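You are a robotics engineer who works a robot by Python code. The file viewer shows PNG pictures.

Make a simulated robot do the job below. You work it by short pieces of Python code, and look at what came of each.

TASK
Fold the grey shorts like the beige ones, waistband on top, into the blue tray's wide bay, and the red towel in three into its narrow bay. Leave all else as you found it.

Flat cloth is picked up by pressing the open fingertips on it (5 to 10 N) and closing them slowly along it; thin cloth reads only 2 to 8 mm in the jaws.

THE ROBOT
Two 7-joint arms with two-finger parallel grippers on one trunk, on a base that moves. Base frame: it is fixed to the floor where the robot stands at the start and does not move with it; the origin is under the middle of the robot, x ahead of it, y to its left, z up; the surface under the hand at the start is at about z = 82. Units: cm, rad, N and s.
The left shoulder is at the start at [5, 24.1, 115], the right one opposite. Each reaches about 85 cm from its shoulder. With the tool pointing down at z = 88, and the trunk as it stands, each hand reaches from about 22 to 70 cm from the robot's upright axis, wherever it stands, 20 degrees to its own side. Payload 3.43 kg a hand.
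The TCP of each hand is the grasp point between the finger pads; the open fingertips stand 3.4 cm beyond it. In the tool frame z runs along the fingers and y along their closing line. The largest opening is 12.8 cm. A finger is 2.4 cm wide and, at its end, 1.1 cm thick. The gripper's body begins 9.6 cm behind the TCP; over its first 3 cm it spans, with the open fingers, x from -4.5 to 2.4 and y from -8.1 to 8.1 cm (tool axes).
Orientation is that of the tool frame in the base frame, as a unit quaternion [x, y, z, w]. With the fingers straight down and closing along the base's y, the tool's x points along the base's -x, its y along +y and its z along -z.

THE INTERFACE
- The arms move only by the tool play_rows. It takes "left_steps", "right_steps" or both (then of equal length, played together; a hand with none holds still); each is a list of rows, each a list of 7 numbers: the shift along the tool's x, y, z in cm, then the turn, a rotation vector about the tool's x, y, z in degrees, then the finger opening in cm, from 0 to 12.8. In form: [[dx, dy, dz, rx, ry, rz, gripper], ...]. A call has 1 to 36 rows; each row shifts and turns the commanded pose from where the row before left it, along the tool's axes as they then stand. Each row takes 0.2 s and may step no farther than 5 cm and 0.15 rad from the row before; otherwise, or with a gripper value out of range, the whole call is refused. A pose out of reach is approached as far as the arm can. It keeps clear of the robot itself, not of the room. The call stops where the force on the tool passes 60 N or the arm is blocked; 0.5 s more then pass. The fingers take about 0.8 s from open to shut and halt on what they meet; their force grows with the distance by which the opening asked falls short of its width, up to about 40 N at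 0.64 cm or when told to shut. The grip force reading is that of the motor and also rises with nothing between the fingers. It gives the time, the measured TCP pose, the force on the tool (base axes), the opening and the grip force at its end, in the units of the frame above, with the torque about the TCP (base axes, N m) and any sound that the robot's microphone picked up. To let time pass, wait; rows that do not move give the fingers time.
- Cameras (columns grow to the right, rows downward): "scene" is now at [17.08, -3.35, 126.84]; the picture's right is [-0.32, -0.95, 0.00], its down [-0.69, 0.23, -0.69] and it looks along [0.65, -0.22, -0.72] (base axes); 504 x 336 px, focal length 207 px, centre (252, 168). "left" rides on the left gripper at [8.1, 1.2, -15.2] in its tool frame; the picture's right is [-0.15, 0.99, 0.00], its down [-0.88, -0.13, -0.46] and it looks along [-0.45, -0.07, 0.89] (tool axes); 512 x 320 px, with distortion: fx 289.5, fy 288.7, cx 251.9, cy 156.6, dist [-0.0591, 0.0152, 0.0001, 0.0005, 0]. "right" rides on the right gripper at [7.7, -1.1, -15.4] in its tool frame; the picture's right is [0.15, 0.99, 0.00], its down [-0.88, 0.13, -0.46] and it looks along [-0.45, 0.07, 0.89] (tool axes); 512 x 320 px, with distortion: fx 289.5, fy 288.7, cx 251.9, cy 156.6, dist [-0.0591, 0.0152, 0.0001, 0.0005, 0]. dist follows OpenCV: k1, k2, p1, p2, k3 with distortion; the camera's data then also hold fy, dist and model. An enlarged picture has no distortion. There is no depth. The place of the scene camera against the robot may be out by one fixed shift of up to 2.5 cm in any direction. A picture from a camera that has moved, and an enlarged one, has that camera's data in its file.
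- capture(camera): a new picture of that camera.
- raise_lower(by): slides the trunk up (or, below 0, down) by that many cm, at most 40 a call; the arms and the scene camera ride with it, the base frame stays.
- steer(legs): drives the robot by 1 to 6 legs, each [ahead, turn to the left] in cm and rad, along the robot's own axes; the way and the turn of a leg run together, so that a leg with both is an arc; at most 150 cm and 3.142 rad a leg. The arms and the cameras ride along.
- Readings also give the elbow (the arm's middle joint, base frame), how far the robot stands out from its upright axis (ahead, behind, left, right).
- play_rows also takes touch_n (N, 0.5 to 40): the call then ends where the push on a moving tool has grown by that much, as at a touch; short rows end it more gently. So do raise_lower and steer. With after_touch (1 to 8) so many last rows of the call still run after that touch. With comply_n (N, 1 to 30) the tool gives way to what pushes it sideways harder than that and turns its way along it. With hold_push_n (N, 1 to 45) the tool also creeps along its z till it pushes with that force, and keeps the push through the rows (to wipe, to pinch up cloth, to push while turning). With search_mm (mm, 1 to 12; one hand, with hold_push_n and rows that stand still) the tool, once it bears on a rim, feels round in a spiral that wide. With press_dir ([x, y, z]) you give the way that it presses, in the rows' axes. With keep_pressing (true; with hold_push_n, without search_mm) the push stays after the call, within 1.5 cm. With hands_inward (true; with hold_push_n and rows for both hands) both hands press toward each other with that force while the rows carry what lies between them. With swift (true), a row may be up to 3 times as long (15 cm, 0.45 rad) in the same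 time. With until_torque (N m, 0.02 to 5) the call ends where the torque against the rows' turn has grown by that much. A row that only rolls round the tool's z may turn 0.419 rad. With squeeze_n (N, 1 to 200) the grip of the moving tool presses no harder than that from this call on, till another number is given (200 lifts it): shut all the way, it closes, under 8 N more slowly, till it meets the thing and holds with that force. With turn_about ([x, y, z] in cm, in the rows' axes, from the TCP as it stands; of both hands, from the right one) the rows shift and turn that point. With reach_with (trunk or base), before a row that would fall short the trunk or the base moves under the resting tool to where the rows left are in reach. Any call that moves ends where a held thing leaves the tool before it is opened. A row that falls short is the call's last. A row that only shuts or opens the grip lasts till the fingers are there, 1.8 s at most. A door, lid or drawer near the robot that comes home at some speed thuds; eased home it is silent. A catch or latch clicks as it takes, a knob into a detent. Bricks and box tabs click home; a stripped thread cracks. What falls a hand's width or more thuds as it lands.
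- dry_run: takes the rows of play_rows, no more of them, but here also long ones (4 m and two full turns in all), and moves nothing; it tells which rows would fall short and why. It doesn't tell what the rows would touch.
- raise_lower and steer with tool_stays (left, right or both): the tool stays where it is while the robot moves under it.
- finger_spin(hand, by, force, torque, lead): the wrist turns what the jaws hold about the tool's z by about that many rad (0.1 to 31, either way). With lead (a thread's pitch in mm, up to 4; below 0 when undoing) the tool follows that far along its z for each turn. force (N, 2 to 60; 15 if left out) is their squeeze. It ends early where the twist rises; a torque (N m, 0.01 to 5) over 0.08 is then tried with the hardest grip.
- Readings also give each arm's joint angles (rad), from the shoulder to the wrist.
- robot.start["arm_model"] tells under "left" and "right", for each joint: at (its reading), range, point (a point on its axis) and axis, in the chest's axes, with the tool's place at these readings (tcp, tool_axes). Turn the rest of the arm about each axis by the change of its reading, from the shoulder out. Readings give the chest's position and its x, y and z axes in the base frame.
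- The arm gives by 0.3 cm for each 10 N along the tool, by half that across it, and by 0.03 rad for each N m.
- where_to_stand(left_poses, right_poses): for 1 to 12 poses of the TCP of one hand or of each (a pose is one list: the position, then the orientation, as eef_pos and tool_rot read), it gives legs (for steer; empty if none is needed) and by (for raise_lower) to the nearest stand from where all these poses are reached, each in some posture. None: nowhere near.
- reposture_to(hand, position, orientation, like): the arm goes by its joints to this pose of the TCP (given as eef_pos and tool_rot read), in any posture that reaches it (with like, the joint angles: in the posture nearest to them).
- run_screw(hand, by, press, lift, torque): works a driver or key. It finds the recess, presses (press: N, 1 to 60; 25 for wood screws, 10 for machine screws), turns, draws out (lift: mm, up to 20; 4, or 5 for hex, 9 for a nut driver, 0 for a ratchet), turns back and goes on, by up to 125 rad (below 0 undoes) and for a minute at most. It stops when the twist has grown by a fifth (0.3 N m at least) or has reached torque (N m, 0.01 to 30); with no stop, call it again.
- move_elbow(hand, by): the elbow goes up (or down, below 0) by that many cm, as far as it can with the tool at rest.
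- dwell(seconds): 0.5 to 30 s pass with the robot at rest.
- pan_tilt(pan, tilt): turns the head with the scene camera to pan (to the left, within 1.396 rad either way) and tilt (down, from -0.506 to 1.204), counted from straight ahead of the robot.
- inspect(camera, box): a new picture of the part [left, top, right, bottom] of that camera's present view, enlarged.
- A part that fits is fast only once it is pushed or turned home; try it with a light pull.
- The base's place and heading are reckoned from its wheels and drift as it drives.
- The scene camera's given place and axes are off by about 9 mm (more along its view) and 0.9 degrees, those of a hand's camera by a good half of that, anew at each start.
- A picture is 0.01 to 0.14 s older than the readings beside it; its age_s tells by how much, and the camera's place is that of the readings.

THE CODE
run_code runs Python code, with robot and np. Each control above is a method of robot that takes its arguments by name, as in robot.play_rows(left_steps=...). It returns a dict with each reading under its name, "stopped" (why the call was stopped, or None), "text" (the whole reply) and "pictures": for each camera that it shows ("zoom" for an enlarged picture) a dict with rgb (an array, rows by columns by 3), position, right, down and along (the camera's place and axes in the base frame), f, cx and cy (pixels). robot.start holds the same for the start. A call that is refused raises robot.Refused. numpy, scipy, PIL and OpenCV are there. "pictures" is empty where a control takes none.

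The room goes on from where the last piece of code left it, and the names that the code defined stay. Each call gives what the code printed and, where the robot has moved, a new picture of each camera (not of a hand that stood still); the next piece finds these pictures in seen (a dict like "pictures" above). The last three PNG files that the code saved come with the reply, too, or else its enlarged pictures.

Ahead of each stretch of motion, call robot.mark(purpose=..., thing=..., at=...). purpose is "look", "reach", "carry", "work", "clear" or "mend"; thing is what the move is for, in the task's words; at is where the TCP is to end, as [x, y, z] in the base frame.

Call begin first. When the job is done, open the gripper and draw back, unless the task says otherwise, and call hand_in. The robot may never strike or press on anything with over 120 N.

Request:
begin()

```text
The code runs in /workdir/runs/start0.
time_s: 0.0
left_eef_pos: [33.97, 15.36, 109.39]
left_tool_rot: [0.0, 1.0, 0.0, 0.0]
left_contact_force: [0.0, 0.0, 0.0]
left_wrist_torque: [0.0, 0.0, 0.0]
left_width: 12.8
left_finger_force: 0.0
left_joint angles: [2.075, 0.747, -1.511, 2.046, 2.089, -1.747, 1.358]
left_elbow: [26.1, 43.7, 126.8]
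right_eef_pos: [40.69, -16.88, 106.46]
right_tool_rot: [0.001, 1.0, 0.0, 0.0]
right_contact_force: [0.0, 0.0, 0.0]
right_wrist_torque: [0.0, 0.0, 0.0]
right_width: 12.8
right_finger_force: 0.1
right_joint angles: [2.039, 0.728, -1.656, 1.871, -1.169, 1.684, -1.99]
right_elbow: [26.9, -43.3, 125.9]
trunk travel left (down, up): [-32.1, 8.0]
robot x, y, heading: [0.18, -0.18, -0.002]
stands out: [45.0, 28.0, 50.0, 49.0]
chest position: [-0.0, 0.0, 115.01]
chest axes: [[1.0, 0.0, 0.0], [0.0, 1.0, 0.0], [0.0, 0.0, 1.0]]
head pan, tilt: [-0.321, 0.81]
at 0 s; pictures: scene, right, left
```

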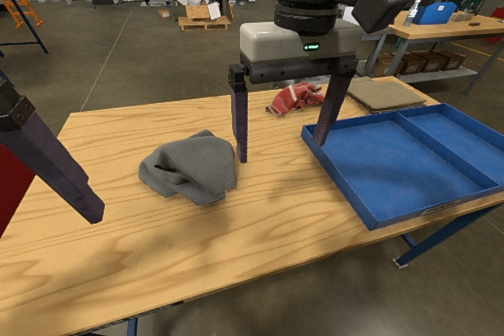

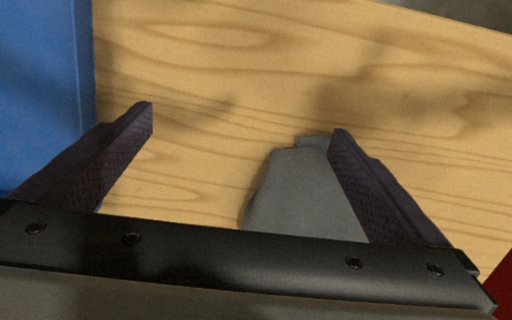

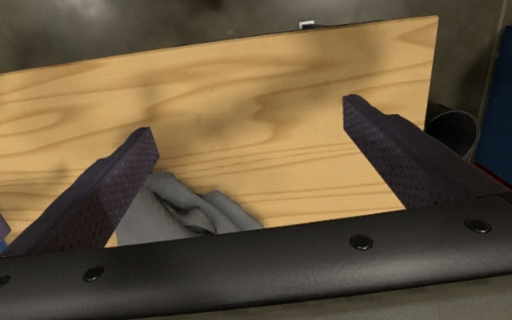

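```python
from PIL import Image
import json
print(robot.start.keys())
for k,v in robot.start['pictures'].items():
    print(k,{kk:vv for kk,vv in v.items() if kk!='rgb'})
print(robot.start['arm_model'])
r=robot.inspect(camera='scene',box=[120,110,260,215])
print(r['text']); z=r['pictures']['zoom']; print(z['rgb'].shape,{kk:vv for kk,vv in z.items() if kk!='rgb'})
Image.fromarray(z['rgb']).save('a.png')
r=robot.inspect(camera='scene',box=[250,60,350,130])
Image.fromarray(r['pictures']['zoom']['rgb']).save('b.png')
r=robot.inspect(camera='scene',box=[335,60,440,130])
Image.fromarray(r['pictures']['zoom']['rgb']).save('c.png')
```

```text
dict_keys(['stopped', 'text', 'time_s', 'left_eef_pos', 'left_tool_rot', 'left_contact_force', 'left_wrist_torque', 'left_width', 'left_finger_force', 'left_joint angles', 'left_elbow', 'right_eef_pos', 'right_tool_rot', 'right_contact_force', 'right_wrist_torque', 'right_width', 'right_finger_force', 'right_joint angles', 'right_elbow', 'trunk travel left (down, up)', 'robot x, y, heading', 'stands out', 'chest position', 'chest axes', 'head pan, tilt', 'pictures', 'arm_model'])
scene {'position': array([ 17.08,  -3.35, 126.84]), 'right': array([-0.3153, -0.949 ,  0.    ]), 'down': array([-0.6877,  0.2285, -0.6891]), 'along': array([ 0.654 , -0.2173, -0.7247]), 'f': 206.6, 'cx': 252.0, 'cy': 168.0, 'age_s': 0.04}
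right {'position': array([ 32.92, -17.97, 121.86]), 'right': array([-1.439e-01,  9.896e-01,  7.000e-04]), 'down': array([0.8809, 0.1278, 0.4557]), 'along': array([ 0.4509,  0.0662, -0.8902]), 'f': 289.5, 'cx': 251.9, 'cy': 156.6, 'fy': 288.7, 'dist': array([-0.0591,  0.0152,  0.0001,  0.0005,  0.    ]), 'model': 'radial', 'age_s': 0.048}
left {'position': array([ 25.88,  16.52, 124.64]), 'right': array([1.469e-01, 9.892e-01, 6.000e-04]), 'down': array([ 0.88  , -0.131 ,  0.4566]), 'along': array([ 0.4517, -0.0665, -0.8896]), 'f': 289.5, 'cx': 251.9, 'cy': 156.6, 'fy': 288.7, 'dist': array([-0.0591,  0.0152,  0.0001,  0.0005,  0.    ]), 'model': 'radial', 'age_s': 0.051}
{'left': {'at': [2.07485, 0.7463, -1.51146, 2.04605, 2.08986, -1.74655, 1.35804], 'range': [[-1.15192, 2.96706], [-0.40143, 2.56563], [-2.56563, 2.56563], [0.03491, 2.51327], [-2.86234, 2.86234], [-2.00713, 2.00713], [-3.00197, 3.00197]], 'point': [[5.0, 17.68, 0.0], [5.0, 24.12, 0.0], [10.98, 30.43, 3.3], [26.06, 43.69, 11.75], [29.72, 34.99, 14.41], [33.96, 15.36, 17.98], [33.96, 15.36, 12.48]], 'axis': [[0.0, -1.0, 0.0], [-0.4829, 0.0, 0.8756], [-0.6429, -0.6789, -0.3546], [0.5174, -0.0436, -0.8546], [-0.208, 0.9623, -0.175], [-0.9774, -0.2114, -0.0004], [-0.0004, 0.0001, 1.0]], 'slides': [False, False, False, False, False, False, False], 'tcp': [33.97, 15.36, -5.62], 'tool_axes': [[-1.0, -0.0003, -0.0004], [-0.0003, 1.0, -0.0001], [0.0004, -0.0001, -1.0]]}, 'right': {'at': [2.03889, 0.72833, -1.65667, 1.87134, -1.16937, 1.68424, -1.98898], 'range': [[-1.15192, 2.96706], [-0.40143, 2.56563], [-2.56563, 2.56563], [0.03491, 2.51327], [-2.86234, 2.86234], [-2.00713, 2.00713], [-3.00197, 3.00197]], 'point': [[5.0, -17.67, 0.0], [5.0, -24.11, 0.0], [11.19, -30.31, 3.13], [26.91, -43.26, 10.88], [32.44, -35.38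, 12.74], [40.71, -16.88, 15.05], [40.7, -16.88, 9.55]], 'axis': [[0.0, -1.0, 0.0], [0.4511, 0.0, -0.8924], [0.666, -0.6656, 0.3367], [-0.3986, 0.064, 0.9149], [0.4051, 0.9072, 0.113], [-0.9131, 0.4077, 0.0007], [-0.0007, 0.0001, -1.0]], 'slides': [False, False, False, False, False, False, False], 'tcp': [40.69, -16.87, -8.55], 'tool_axes': [[-1.0, 0.0018, 0.0007], [0.0018, 1.0, 0.0001], [-0.0007, 0.0001, -1.0]]}}
3.20 times; it has an f, cx and cy of its own
(336, 504, 3) {'position': array([ 17.08,  -3.35, 126.84]), 'right': array([-0.3153, -0.949 ,  0.    ]), 'down': array([-0.6877,  0.2285, -0.6891]), 'along': array([ 0.654 , -0.2173, -0.7247]), 'f': 661.2, 'cx': 450.4, 'cy': 185.6, 'age_s': 0.04}
at 0 s; pictures: a.png, b.png, c.png
```

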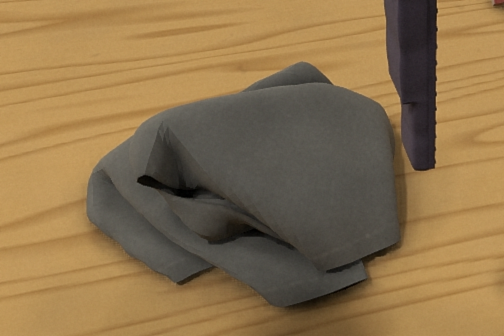

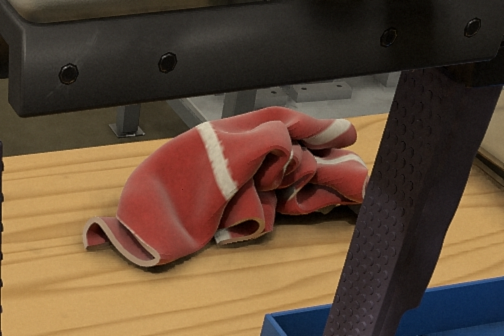

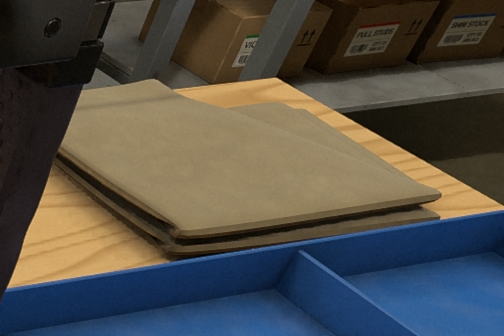

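```python
import cv2
from PIL import Image, ImageDraw
from scipy.spatial.transform import Rotation as Rot
TZ=82.0
def proj(c,P):
    P=np.asarray(P,float); d=P-c['position']
    x=d@c['right']; y=d@c['down']; z=d@c['along']
    z=np.where(z<1e-3,1e-3,z)
    x=x/z;y=y/z
    if 'dist' in c and c.get('dist') is not None:
        k1,k2,p1,p2,k3=c['dist']; r2=np.minimum(x*x+y*y,4); s=1+k1*r2+k2*r2*r2+k3*r2**3
        x,y=x*s+2*p1*x*y+p2*(r2+2*x*x), y*s+p1*(r2+2*y*y)+2*p2*x*y
    return np.stack([c['cx']+c['f']*x,c['cy']+c.get('fy',c['f'])*y],-1)
def ray(c,u,v):
    x=(u-c['cx'])/c['f']; y=(v-c['cy'])/c.get('fy',c['f'])
    if 'dist' in c and c.get('dist') is not None:
        K=np.array([[c['f'],0,c['cx']],[0,c.get('fy',c['f']),c['cy']],[0,0,1]])
        x,y=cv2.undistortPoints(np.array([[[u,v]]],float),K,np.array(c['dist']))[0,0]
    d=x*c['right']+y*c['down']+c['along']; return d/np.linalg.norm(d)
def bp(c,u,v,z=None):
    z=TZ if z is None else z
    d=ray(c,u,v); t=(z-c['position'][2])/d[2]; return c['position']+t*d
def tri(c1,p1,c2,p2):
    d1=ray(c1,*p1); d2=ray(c2,*p2)
    t=np.linalg.lstsq(np.stack([d1,-d2],1),c2['position']-c1['position'],rcond=None)[0]
    a=c1['position']+t[0]*d1;b=c2['position']+t[1]*d2
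    return (a+b)/2,np.linalg.norm(a-b)
def ortho(cs,xr,yr,s=8,z=None,name=None,grid=10):
    # image up = +x, image left = +y
    z=TZ if z is None else z
    if isinstance(cs,dict): cs=[cs]
    H=int((xr[1]-xr[0])*s);W=int((yr[1]-yr[0])*s)
    X=xr[1]-(np.arange(H)+.5)/s;Y=yr[1]-(np.arange(W)+.5)/s
    P=np.stack([np.repeat(X[:,None],W,1),np.repeat(Y[None],H,0),np.full((H,W),z)],-1)
    out=np.zeros((H,W,3),np.uint8)
    for c in cs:
        uv=(proj(c,P)-0.5).astype(np.float32)
        im=cv2.remap(c['rgb'],uv[...,0],uv[...,1],cv2.INTER_CUBIC)
        h,w=c['rgb'].shape[:2]
        m=(uv[...,0]>=1)&(uv[...,0]<w-2)&(uv[...,1]>=1)&(uv[...,1]<h-2)&((P-c['position'])@c['along']>1)
        out[m]=im[m]
    im=Image.fromarray(out);d=ImageDraw.Draw(im,'RGBA')
    if grid:
        for x in range(int(np.ceil(xr[0]/grid))*grid,int(xr[1])+1,grid):
            d.line([(0,(xr[1]-x)*s),(W,(xr[1]-x)*s)],fill=(0,255,255,70));d.text((2,(xr[1]-x)*s),str(x),fill=(255,255,255,255))
        for y in range(int(np.ceil(yr[0]/grid))*grid,int(yr[1])+1,grid):
            d.line([((yr[1]-y)*s,0),((yr[1]-y)*s,H)],fill=(0,255,255,70));d.text(((yr[1]-y)*s+2,2),str(y),fill=(255,255,255,255))
    if name: im.save(name)
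    return im
def zoom(cam,box):
    return robot.inspect(camera=cam,box=[int(b) for b in box])['pictures']['zoom']
def tiles(cam='scene',n=3,m=3,box=None):
    w,h=(504,336) if cam=='scene' else (512,320)
    l,t,r,b=box or (0,0,w,h)
    out=[]
    for i in range(n):
        for j in range(m):
            out.append(zoom(cam,[max(0,l+(r-l)*i/n-4),max(0,t+(b-t)*j/m-4),min(w,l+(r-l)*(i+1)/n+4),min(h,t+(b-t)*(j+1)/m+4)]))
    return out
T0=tiles()
ortho(T0,(10,110),(-110,50),s=7,name='a.png')
c=robot.start['pictures']['scene']
for p in [(70,112),(0,235),(301,128),(372,230),(446,103),(398,113),(415,80)]: print(p,bp(c,*p).round(1))
```

```text
(70, 112) [110.3  43.1  82. ]
(0, 235) [55.6 44.6 82. ]
(301, 128) [ 71.1 -40.3  82. ]
(372, 230) [ 29.8 -37.   82. ]
(446, 103) [  67.8 -107.6   82. ]
(398, 113) [ 68. -82.  82.]
(415, 80) [  89.7 -113.9   82. ]
at 0 s; pictures: a.png
```

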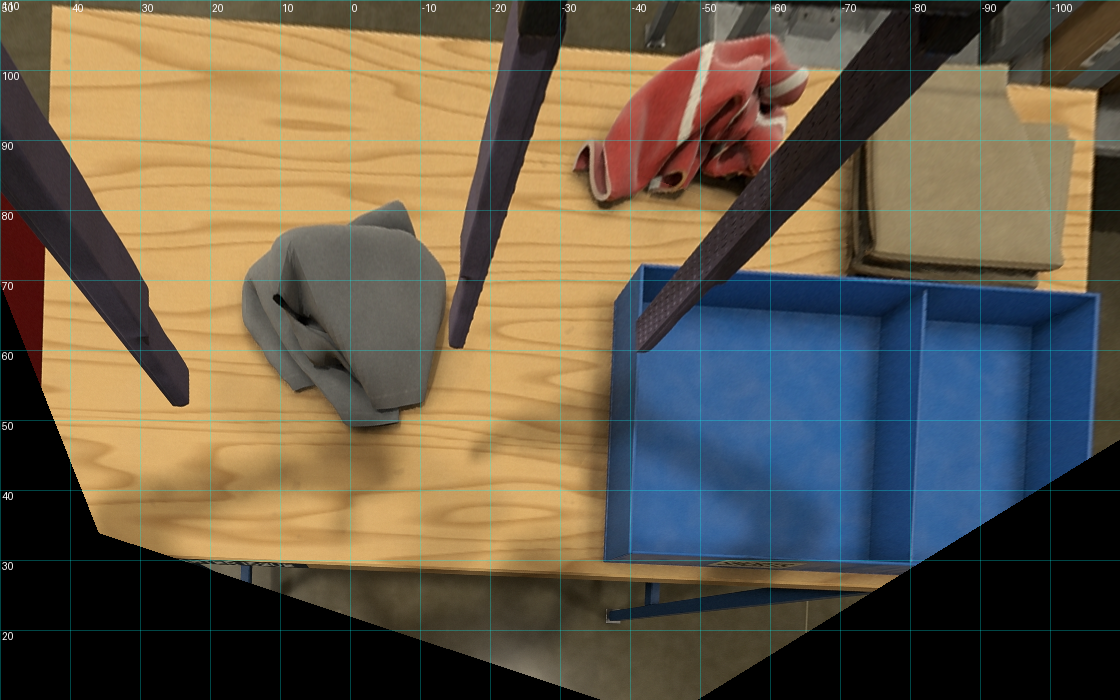

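```python
def big(cam,box,name,sc=2,gain=1.0):
    z=zoom(cam,box)
    a=np.clip(z['rgb'].astype(float)*gain,0,255).astype(np.uint8)
    Image.fromarray(a).resize((int(a.shape[1]*sc),int(a.shape[0]*sc)),Image.LANCZOS).save(name); return z
def mosaic(cam,box,name,s=8,gain=1.0,n=2,m=2,gamma=1.0):
    # hi-res view from several zoom tiles, in undistorted camera px
    ts=tiles(cam,n,m,box)
    l,t,r,b=box
    base=robot.capture(camera=cam)['pictures'][cam]
    c=dict(base); c.pop('dist',None); c.pop('fy',None)
    c['f']=base['f']*s; c['cx']=(base['cx']-l)*s; c['cy']=(base['cy']-t)*s
    W=int((r-l)*s);H=int((b-t)*s)
    u,v=np.meshgrid(np.arange(W)+.5,np.arange(H)+.5)
    P=c['position']+50*((u-c['cx'])[...,None]/c['f']*c['right']+(v-c['cy'])[...,None]/c['f']*c['down']+c['along'])
    out=np.zeros((H,W,3),np.uint8)
    for z in ts:
        uv=(proj(z,P)-0.5).astype(np.float32)
        im=cv2.remap(z['rgb'],uv[...,0],uv[...,1],cv2.INTER_CUBIC);h,w=z['rgb'].shape[:2]
        mk=(uv[...,0]>=0)&(uv[...,0]<w-1)&(uv[...,1]>=0)&(uv[...,1]<h-1); out[mk]=im[mk]
    c['rgb']=out
    a=np.clip(255*(out/255.*gain)**gamma,0,255).astype(np.uint8)
    Image.fromarray(a).save(name); return c
mb=mosaic('scene',[335,65,435,120],'a.png',s=11,gain=1.3)
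mg=mosaic('scene',[130,120,250,215],'b.png',s=9,gain=1.6)
```

```text
at 0 s; pictures: a.png, b.png
```

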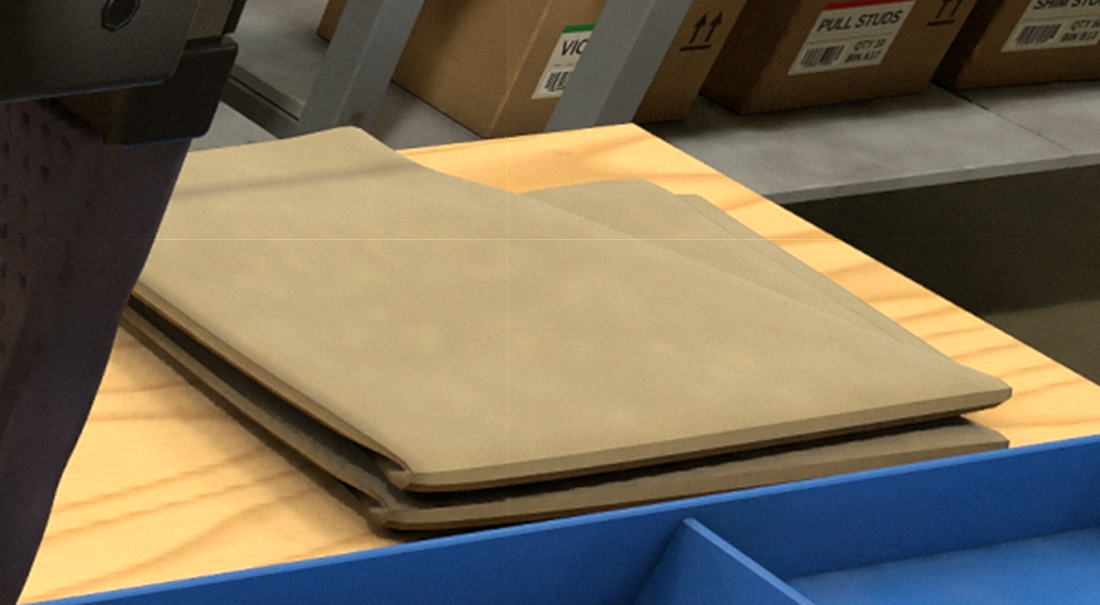

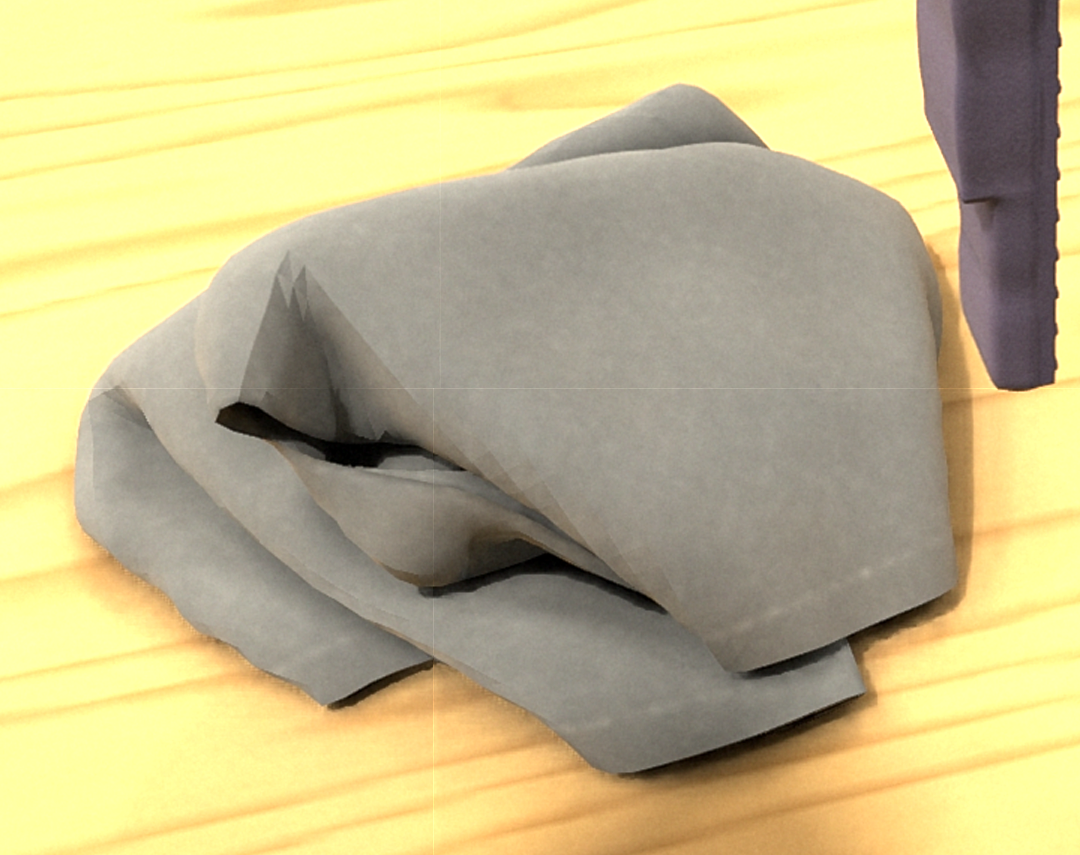

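```python
robot.mark(purpose='look',thing='blue tray and beige shorts',at=[40.7,-16.9,106.5])
r=robot.pan_tilt(pan=-0.95,tilt=0.85)
print(r['text'])
T1=tiles()
ortho(T1,(10,110),(-120,10),s=8,name='a.png')
```

```text
time_s: 1.4
left_eef_pos: [33.97, 15.36, 109.39]
left_tool_rot: [0.0, 1.0, 0.0, 0.0]
left_contact_force: [0.1, -0.1, 0.0]
left_wrist_torque: [0.02, 0.03, 0.0]
left_width: 12.8
left_finger_force: 0.1
left_joint angles: [2.075, 0.747, -1.511, 2.046, 2.089, -1.747, 1.358]
left_elbow: [26.1, 43.7, 126.8]
right_eef_pos: [40.69, -16.88, 106.46]
right_tool_rot: [0.001, 1.0, 0.0, 0.0]
right_contact_force: [0.0, 0.0, 0.0]
right_wrist_torque: [0.0, 0.0, 0.0]
right_width: 12.8
right_finger_force: 0.1
right_joint angles: [2.039, 0.728, -1.656, 1.871, -1.169, 1.684, -1.99]
right_elbow: [26.9, -43.3, 125.9]
trunk travel left (down, up): [-32.1, 8.0]
robot x, y, heading: [0.18, -0.18, -0.002]
stands out: [45.0, 28.0, 50.0, 49.0]
chest position: [-0.0, 0.0, 115.01]
chest axes: [[1.0, 0.0, 0.0], [0.0, 1.0, 0.0], [0.0, 0.0, 1.0]]
head pan, tilt: [-0.949, 0.85]
at 1 s; pictures: scene, a.png
```

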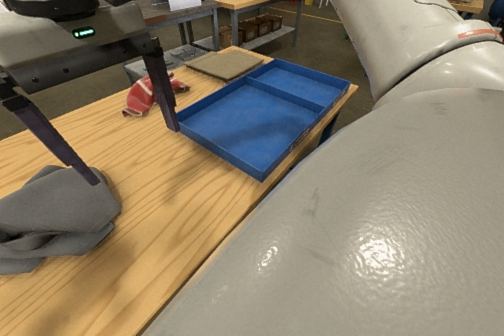

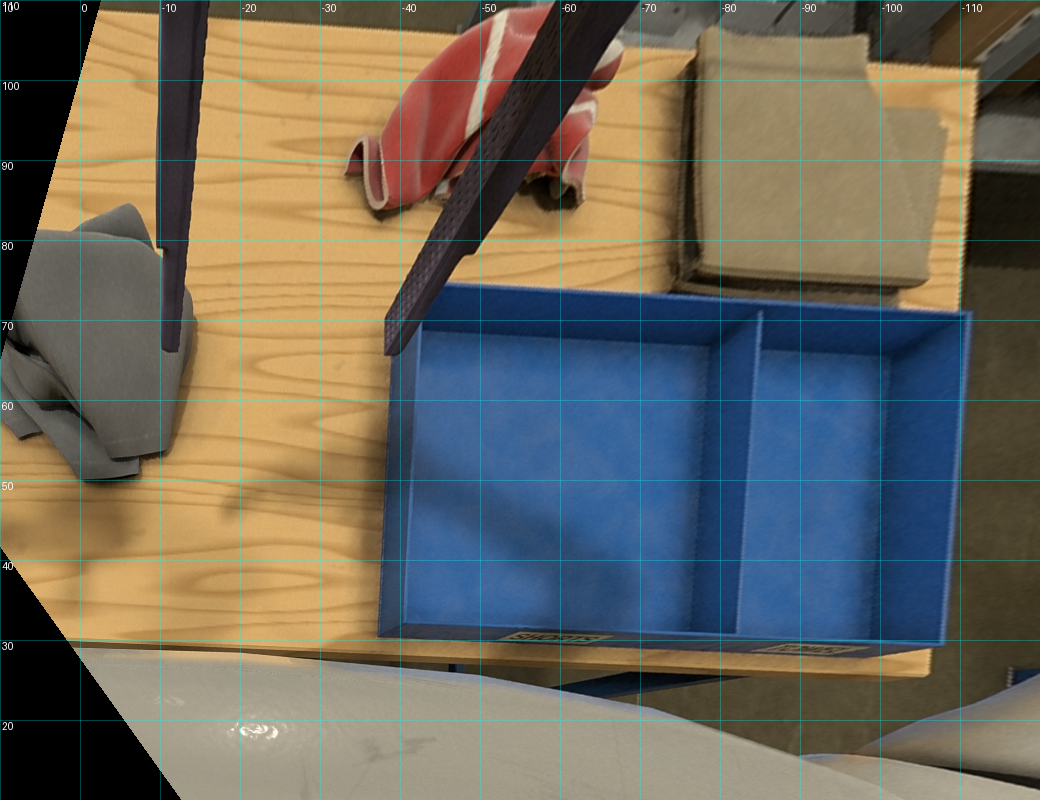

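```python
mb=mosaic('scene',[178,42,272,88],'a.png',s=12,gain=1.3)
mt=mosaic('scene',[170,50,365,190],'b.png',s=6,gain=1.3,n=3,m=3)
S1=seen['scene']
print({k:v for k,v in S1.items() if k!='rgb'})
```

```text
{'position': array([ 13.  ,  -8.38, 126.42]), 'right': array([-0.8131, -0.5821,  0.    ]), 'down': array([-0.4375,  0.6112, -0.6596]), 'along': array([ 0.3839, -0.5363, -0.7517]), 'f': 206.6, 'cx': 252.0, 'cy': 168.0, 'age_s': 0.021}
at 1 s; pictures: a.png, b.png
```

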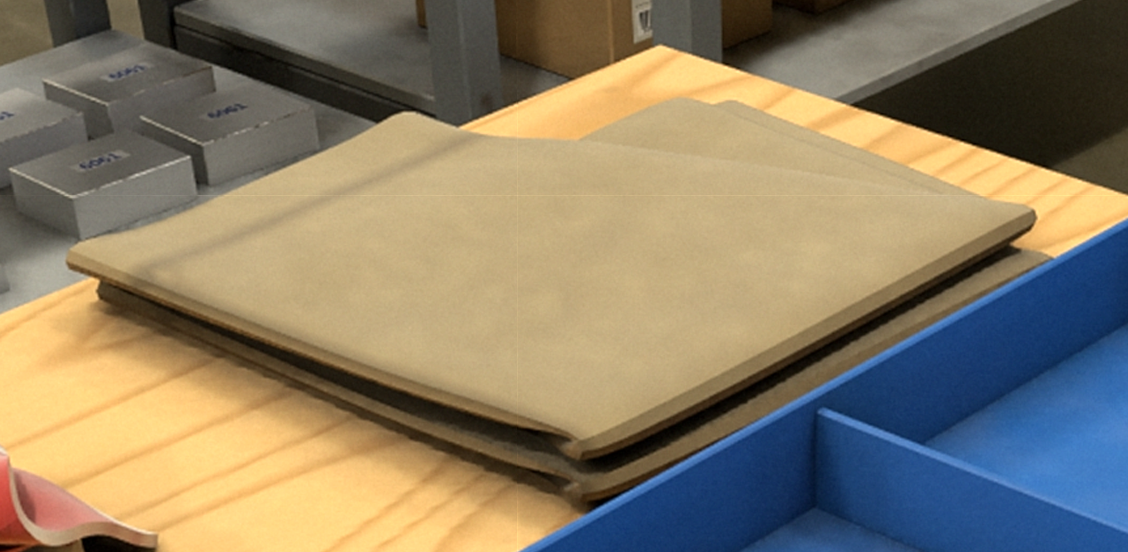

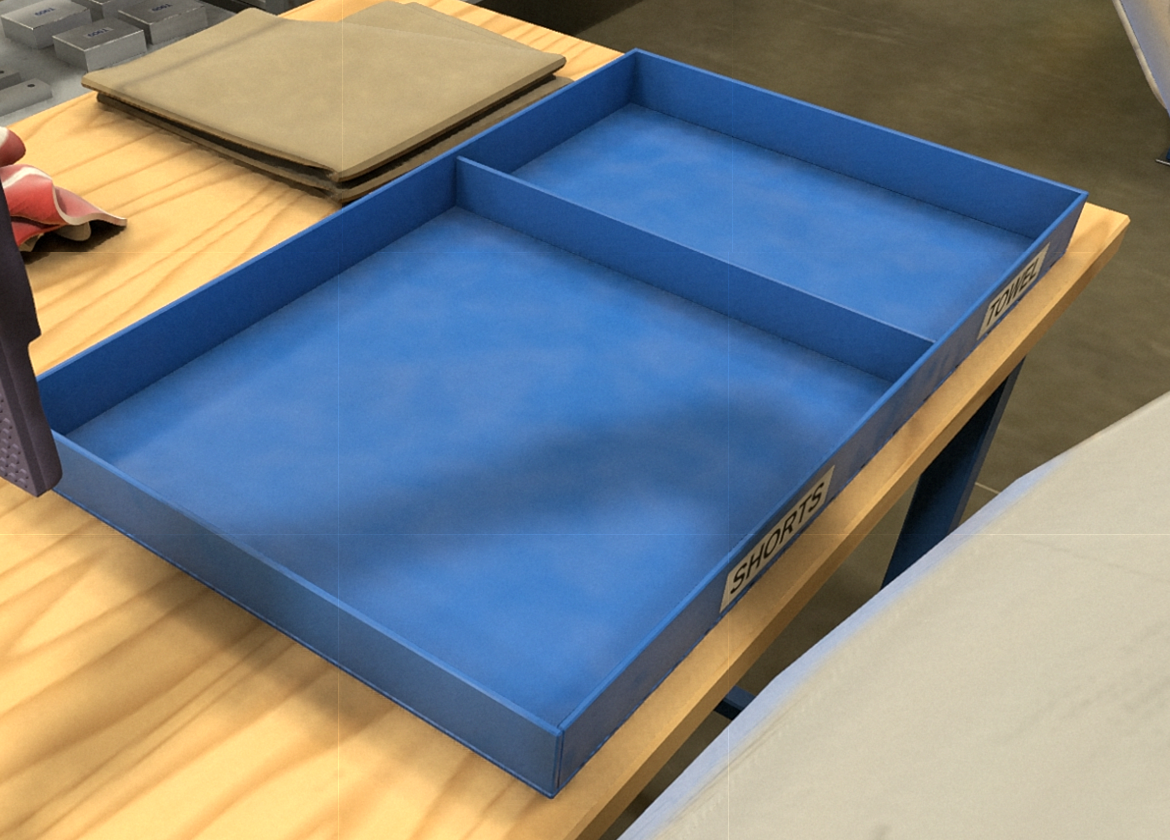

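```python
from scipy.interpolate import PchipInterpolator
from scipy.spatial.transform import Slerp
R0=Rot.from_quat([0,1,0,0])
def ori(yaw=0,tilt=0,tdir=0):
    # yaw (deg) about world z; then fingers lean by tilt (deg) toward world azimuth tdir (deg)
    a=np.radians(tdir); ax=np.array([np.sin(a),-np.cos(a),0])
    return Rot.from_rotvec(ax*np.radians(tilt))*Rot.from_euler('z',yaw,degrees=True)*R0
ST=dict(robot.start); GR={'left':12.8,'right':12.8}
def upd(r):
    for k,v in r.items():
        if k not in('pictures',): ST[k]=v
    return r
def pose(h): return np.array(ST[h+'_eef_pos'],float),Rot.from_quat(ST[h+'_tool_rot'])
def tip(h):
    p,R=pose(h); return p+R.apply([0,0,3.4])
def tcp_of(t,R): return np.array(t,float)-R.apply([0,0,3.4])
def brief(r=None):
    r=r or ST
    print('t',r.get('time_s'),'stopped:',r.get('stopped'),'base',r.get('robot x, y, heading'),'chest',r.get('chest position'))
    for h in('left','right'):
        print(' ',h,'tip',tip(h).round(1),'z',pose(h)[1].apply([0,0,1]).round(2),'y',pose(h)[1].apply([0,1,0]).round(2),'F',r[h+'_contact_force'],'w',r[h+'_width'],'gf',r[h+'_finger_force'],'q',np.round(r[h+'_joint angles'],2).tolist())
    for l in r.get('text','').split('\n'):
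        if not any(l.startswith(s) for s in('time_s','left_','right_','trunk travel','robot x','stands out','chest','head pan')): print('  >',l)
def plan(W,v=4.0,w=0.13,minrows=1,smooth=True):
    # W: {hand:[(tip pos or None, R or None, grip or None),...]} same count for each hand
    K={}
    for h,ws in W.items():
        p,R=pose(h); P=[p+R.apply([0,0,3.4])];Rs=[R];G=[GR[h]]
        for a in ws:
            a=list(a)+[None]*(3-len(a))
            P.append(P[-1] if a[0] is None else np.array(a[0],float)); Rs.append(Rs[-1] if a[1] is None else a[1]); G.append(G[-1] if a[2] is None else a[2])
        K[h]=(np.array(P),Rot.concatenate(Rs),np.array(G,float))
    n=len(next(iter(K.values()))[0])-1
    vs=np.broadcast_to(v,(n,))
    dur=[max(max(np.linalg.norm(K[h][0][i+1]-K[h][0][i])/vs[i],(K[h][1][i].inv()*K[h][1][i+1]).magnitude()/w,0.3) for h in K) for i in range(n)]
    s=np.r_[0,np.cumsum(dur)]; N=max(minrows,int(np.ceil(s[-1])))
    while True:
        t=np.linspace(0,s[-1],N+1); t[-1]=s[-1]; out={}; ok=True
        for h,(P,Rs,G) in K.items():
            if smooth and n>1: Pt=PchipInterpolator(s,P)(t)
            else: Pt=np.stack([np.interp(t,s,P[:,k]) for k in range(3)],1)
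            Rt=Slerp(s,Rs)(t); Gt=np.interp(t,s,G)
            Pt=Pt-Rt.apply([0,0,3.4]); rows=[]
            for i in range(N):
                d=Rt[i].inv().apply(Pt[i+1]-Pt[i]); rv=(Rt[i].inv()*Rt[i+1]).as_rotvec()
                if np.linalg.norm(d)>4.9 or np.linalg.norm(rv)>0.147: ok=False
                rows.append([*map(float,d),*map(float,np.degrees(rv)),float(np.clip(Gt[i+1],0,12.8))])
            out[h+'_steps']=rows
        if ok: return out
        N+=1
def dry(W,**k):
    rows=plan(W,**k); N=len(next(iter(rows.values())))
    if N>36:
        rows=plan(W,v=4.8,w=0.145,smooth=k.get('smooth',True)); N=len(next(iter(rows.values())))
    r=robot.dry_run(**{a:b[:36] for a,b in rows.items()}); print(N,'rows:',r['text']); return r
def go(W,v=4.0,w=0.13,minrows=1,smooth=True,quiet=False,**kw):
    rows=plan(W,v,w,minrows,smooth); N=len(next(iter(rows.values())))
    nc=int(np.ceil(N/36)); sz=int(np.ceil(N/nc))
    for i in range(0,N,sz):
        r=upd(robot.play_rows(**{a:b[i:i+sz] for a,b in rows.items()},**kw))
        for h in W: GR[h]=rows[h+'_steps'][min(N,i+sz)-1][6]
        if r['stopped']: break
    if not quiet: brief(r)
    return r
robot.mark(purpose='look',thing='grey shorts',at=[40.7,-16.9,106.5])
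r=upd(robot.pan_tilt(pan=0.0,tilt=0.85))
T2=tiles(); S2=robot.capture(camera='scene')['pictures']['scene']
ortho(T2,(20,110),(-50,50),s=9,name='a.png')
```

```text
at 3 s; pictures: scene, a.png
```

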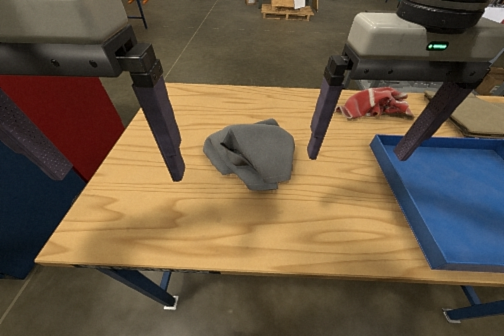

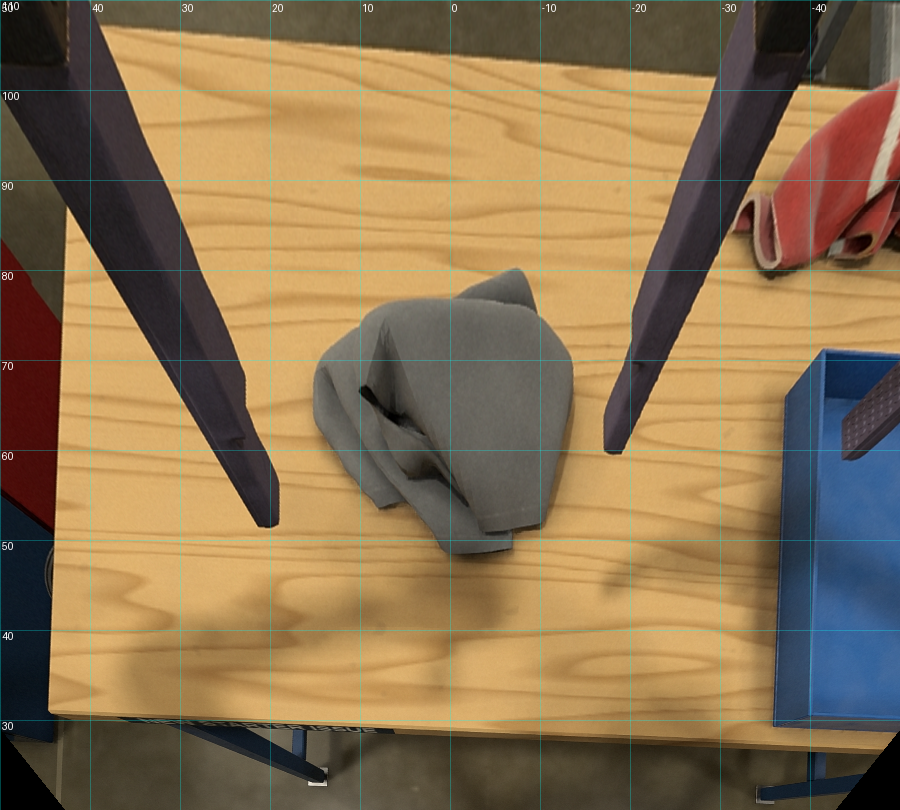

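```python
robot.mark(purpose='look',thing='table edge',at=[40.7,-16.9,106.5])
r=upd(robot.pan_tilt(pan=0.0,tilt=1.2))
T3=tiles(); S3=robot.capture(camera='scene')['pictures']['scene']
m=mosaic('scene',[0,0,504,336],'a.png',s=2.4,n=3,m=3,gain=1.3)
print(S3['position'])
print(bp(S2,170,303,0),bp(S2,452,315,0))
```

```text
[ 1.3950e+01 -1.0000e-02  1.2336e+02]
[35.33036778 42.39719154  0.        ] [ 3.00883522e+01 -1.00255974e+02  1.42108547e-14]
at 4 s; pictures: scene, a.png
```

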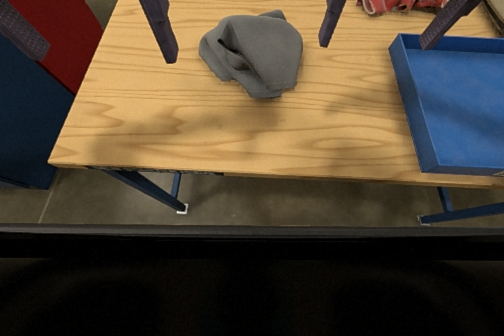

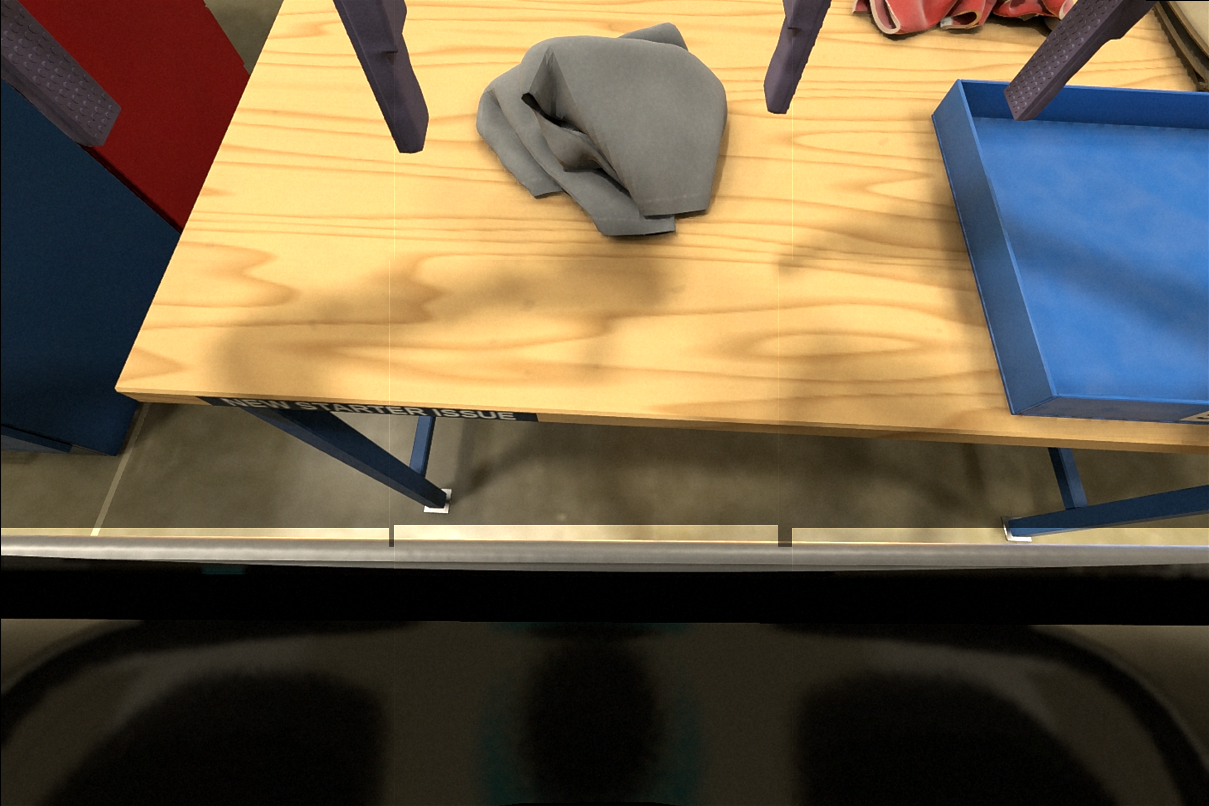

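```python
HS=[robot.start['pictures']['left'],robot.start['pictures']['right']]
robot.mark(purpose='reach',thing='grey shorts',at=[55,-11,104])
r=upd(robot.pan_tilt(pan=0.0,tilt=0.9))
W={'left':[((55,13,101),ori(-15),8)],'right':[((55,-13,101),ori(15),8)]}
dry(W)
go(W,v=3)
```

```text
6 rows: every row is in reach
t 7.7 stopped: None base [0.18, -0.18, -0.002] chest [-0.0, 0.0, 114.99]
  left tip [ 55.  13. 101.] z [-0.  0. -1.] y [0.26 0.97 0.  ] F [-1.1, 0.7, 0.3] w 8.0 gf 0.1 q [1.85, 0.36, -1.61, 1.18, 1.79, -1.73, 0.56]
  right tip [ 55. -13. 101.] z [-0. -0. -1.] y [-0.26  0.97 -0.  ] F [-1.6, -1.5, -0.9] w 7.96 gf 0.0 q [1.88, 0.37, -1.66, 1.18, -1.31, 1.7, -2.58]
  > left joints allow a turn about the tool's z of: [3.491, -2.443]
  > right joints allow a turn about the tool's z of: [5.76, -0.349]
at 8 s; pictures: scene, right, left
```

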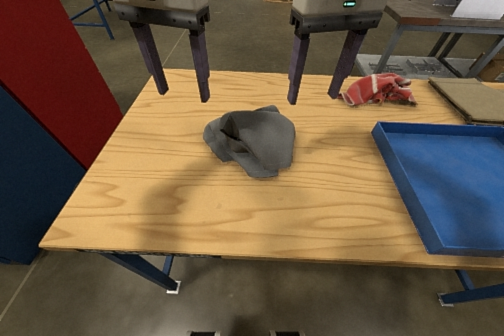

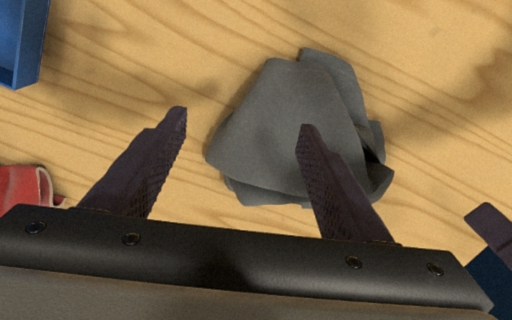

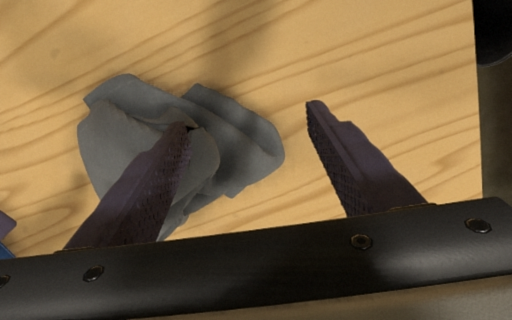

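```python
def cap(cam): return robot.capture(camera=cam)['pictures'][cam]
def view(cam,box,name,sc=2,gain=1.5,rot=False):
    z=zoom(cam,box)
    a=np.clip(z['rgb'].astype(float)*gain,0,255).astype(np.uint8)
    im=Image.fromarray(a).resize((int(a.shape[1]*sc),int(a.shape[0]*sc)),Image.LANCZOS)
    im.save(name)
    c=dict(z); c['f']=z['f']*sc; c['cx']=z['cx']*sc; c['cy']=z['cy']*sc
    if 'fy' in z: c['fy']=z['fy']*sc
    c['rgb']=np.array(im); return c
HL1=cap('left');HR1=cap('right');S4=cap('scene');T4=tiles()
TL1=tiles('left',2,2);TR1=tiles('right',2,2)
zl=view('left',[50,60,330,240],'a.png',2.2,1.7)
zr=view('right',[160,35,440,215],'b.png',2.2,1.7)
zs=view('scene',[190,100,310,185],'c.png',2.2,1.5)
```

```text
at 8 s; pictures: a.png, b.png, c.png
```

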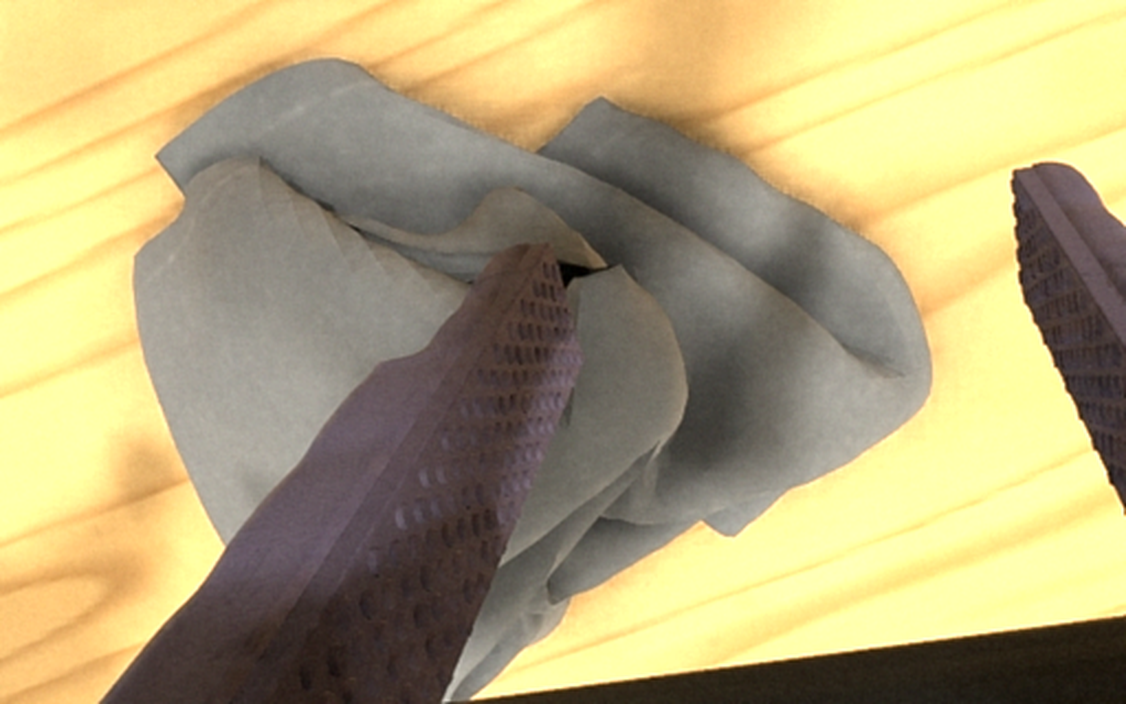

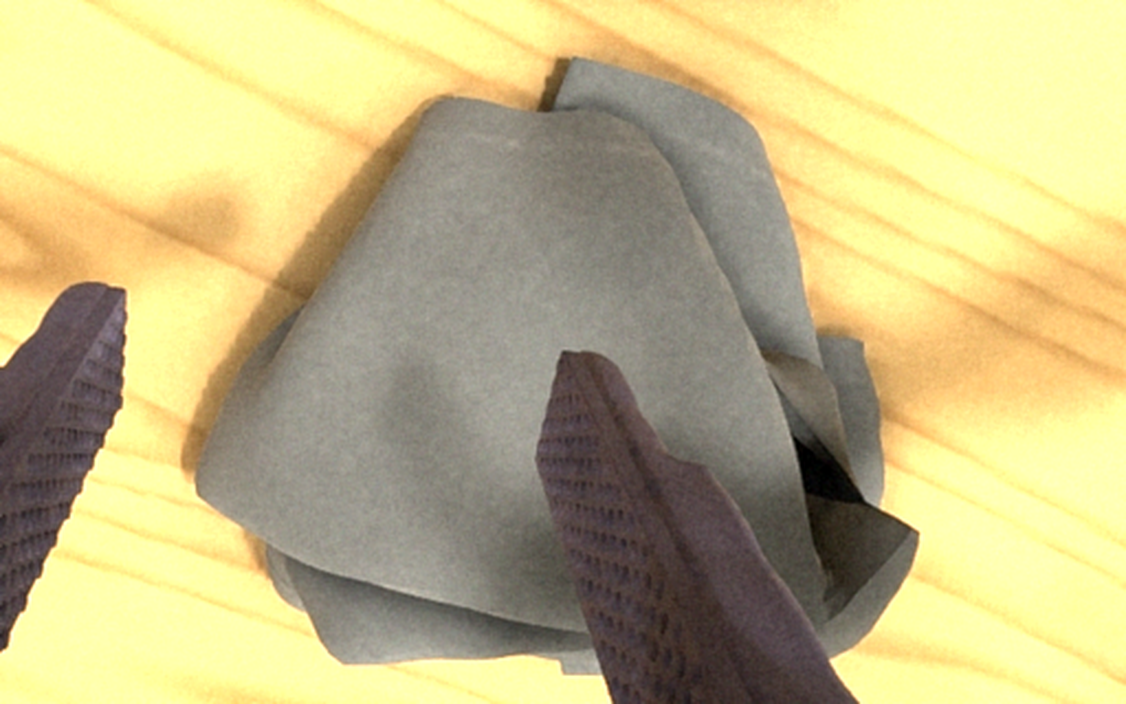

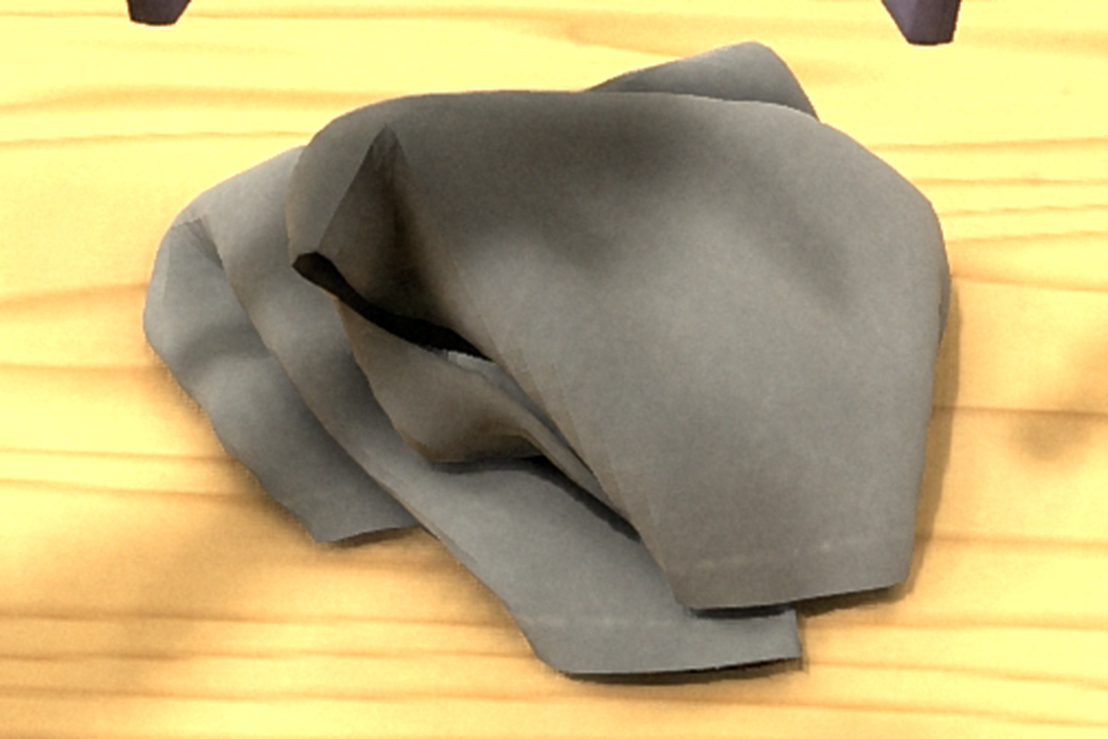

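```python
XR=(28,104);YR=(-105,44);SC=8
def woodmask(a):
    a=a.astype(float)+1
    m=(a[...,0]/a[...,2]>1.55)&(a[...,0]/a[...,1]>1.12)&(a[...,0]/a[...,1]<1.55)&(a[...,0]>95)
    return cv2.erode(m.astype(np.uint8),np.ones((7,7),np.uint8))
def hp(a,m):
    g=np.log(a[...,2].astype(np.float32)+a[...,1]+5); m=m.astype(np.float32)
    lo=cv2.GaussianBlur(g*m,(0,0),10)/(cv2.GaussianBlur(m,(0,0),10)+1e-6)
    h=cv2.GaussianBlur((g-lo)*m,(0,0),1.6)
    return h
VIEWS=[('scene',T0),('scene',T1),('scene',T2),('scene',T3),('scene',T4),('left',[HS[0]]),('right',[HS[1]]),('left',[HL1]),('right',[HR1])]
def mkO(VIEWS,corr=lambda n,c:c):
    O=[]
    for n,cs in VIEWS:
        a=np.array(ortho([corr(n,c) for c in cs],XR,YR,s=SC,grid=0)); m=woodmask(a); O.append((hp(a,m),m))
    return O
O=mkO(VIEWS)
def matches(O,rad=32,ps=44,thr=0.75):
    M=[]
    for i in range(len(O)):
        for j in range(i+1,len(O)):
            A,ma=O[i];B,mb_=O[j]
            for r0 in range(ps+rad,A.shape[0]-ps-rad,30):
                for c0 in range(ps+rad,A.shape[1]-ps-rad,30):
                    if ma[r0-ps:r0+ps,c0-ps:c0+ps].mean()<0.93 or mb_[r0-ps:r0+ps,c0-ps:c0+ps].mean()<0.9: continue
                    R=cv2.matchTemplate(B[r0-ps-rad:r0+ps+rad,c0-ps-rad:c0+ps+rad],A[r0-ps:r0+ps,c0-ps:c0+ps],cv2.TM_CCOEFF_NORMED)
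                    _,mx,_,(u,v)=cv2.minMaxLoc(R)
                    if mx<thr or min(u,v)<3 or max(u,v)>2*rad-3: continue
                    hxx=(2*R[v,u]-R[v,u+3]-R[v,u-3])/9; hyy=(2*R[v,u]-R[v+3,u]-R[v-3,u])/9
                    hxy=-(R[v+2,u+2]+R[v-2,u-2]-R[v+2,u-2]-R[v-2,u+2])/16
                    H=np.array([[hyy,hxy],[hxy,hxx]]); e,V=np.linalg.eigh(H); e=np.clip(e,1e-5,None)
                    du=0.5*(R[v,u+1]-R[v,u-1])/(2*R[v,u]-R[v,u+1]-R[v,u-1]+1e-9); dv=0.5*(R[v+1,u]-R[v-1,u])/(2*R[v,u]-R[v+1,u]-R[v-1,u]+1e-9)
                    Pa=np.array([XR[1]-r0/SC,YR[1]-c0/SC,TZ]); Pb=np.array([XR[1]-(r0+v+dv-rad)/SC,YR[1]-(c0+u+du-rad)/SC,TZ])
                    M.append((i,j,Pa,Pb,(V*np.sqrt(e/0.02)).T))
    return M
M=matches(O)
import collections
print(len(M),collections.Counter((m[0],m[1]) for m in M))
from scipy.optimize import least_squares
def corr_p(p,n,c):
    o={'scene':0,'left':6,'right':12}[n]
    B=np.stack([c['right'],c['down'],c['along']],1)
    B2=B@Rot.from_rotvec(p[o:o+3]).as_matrix()
    d=dict(c); d['right'],d['down'],d['along']=B2.T; d['position']=c['position']+B@p[o+3:o+6]+(p[18:21] if n=='scene' else 0)
    return d
sig=np.r_[[.009]*3,.5,.5,.8,[.005]*3,.3,.3,.4,[.005]*3,.3,.3,.4,1.,1.,1.,.5]
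def mkobs(M,VIEWS,corr=lambda n,c:c):
    obs=[]
    for i,j,Pa,Pb,Wt in M:
        o=[]
        for k,P in((i,Pa),(j,Pb)):
            c=corr(VIEWS[k][0],VIEWS[k][1][0]); o.append(np.stack([c['right'],c['down'],c['along']])@(P-c['position']))
        obs.append((i,j,o[0],o[1],Wt))
    return [np.array([o[k] for o in obs]) for k in range(5)]
def res(p,obs,VIEWS):
    I,J,Da,Db,Wt=obs
    cs=[corr_p(p,n,c[0]) for n,c in VIEWS]
    B=np.array([np.stack([c['right'],c['down'],c['along']],1) for c in cs]);C=np.array([c['position'] for c in cs])
    def hit(I,D):
        d=np.einsum('nij,nj->ni',B[I],D); t=(82+p[21]-C[I,2])/d[:,2]; return (C[I]+t[:,None]*d)[:,:2]
    e=np.einsum('nij,nj->ni',Wt,hit(I,Da)-hit(J,Db))
    e=e/0.1
    e=np.sign(e)*np.sqrt(np.log1p(e*e))
    return np.r_[e.ravel()*0.5,p/sig]
obs=mkobs(M,VIEWS)
s=least_squares(res,np.zeros(22),args=(obs,VIEWS),x_scale=sig); CP=s.x
print(np.round(CP,4),np.median(np.abs(s.fun[:-22])),np.median(np.abs(res(np.zeros(22),obs,VIEWS)[:-22])))
```

```text
1108 Counter({(0, 2): 112, (0, 4): 96, (2, 4): 79, (0, 3): 77, (2, 3): 75, (3, 4): 74, (0, 1): 51, (3, 6): 48, (0, 6): 47, (1, 2): 44, (1, 3): 44, (1, 4): 43, (2, 6): 43, (1, 6): 31, (3, 5): 31, (0, 5): 27, (4, 6): 27, (2, 5): 23, (4, 8): 21, (4, 7): 20, (5, 6): 20, (4, 5): 19, (0, 8): 7, (2, 8): 7, (1, 5): 6, (3, 7): 6, (7, 8): 6, (3, 8): 5, (6, 8): 5, (5, 8): 4, (5, 7): 3, (6, 7): 3, (0, 7): 2, (1, 7): 1, (2, 7): 1})
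[-8.000e-04  1.920e-02 -1.540e-02  8.180e-02  1.730e-01 -2.823e-01
  5.500e-03 -2.400e-03  1.220e-02  4.497e-01  3.564e-01  7.194e-01
 -4.500e-03  9.300e-03  4.000e-04  5.252e-01 -6.370e-02 -6.364e-01
  6.163e-01  2.685e-01 -8.033e-01 -3.370e-02] 0.15477574621094514 0.9075054693748557
at 8 s; pictures: none, as the robot has not moved
```

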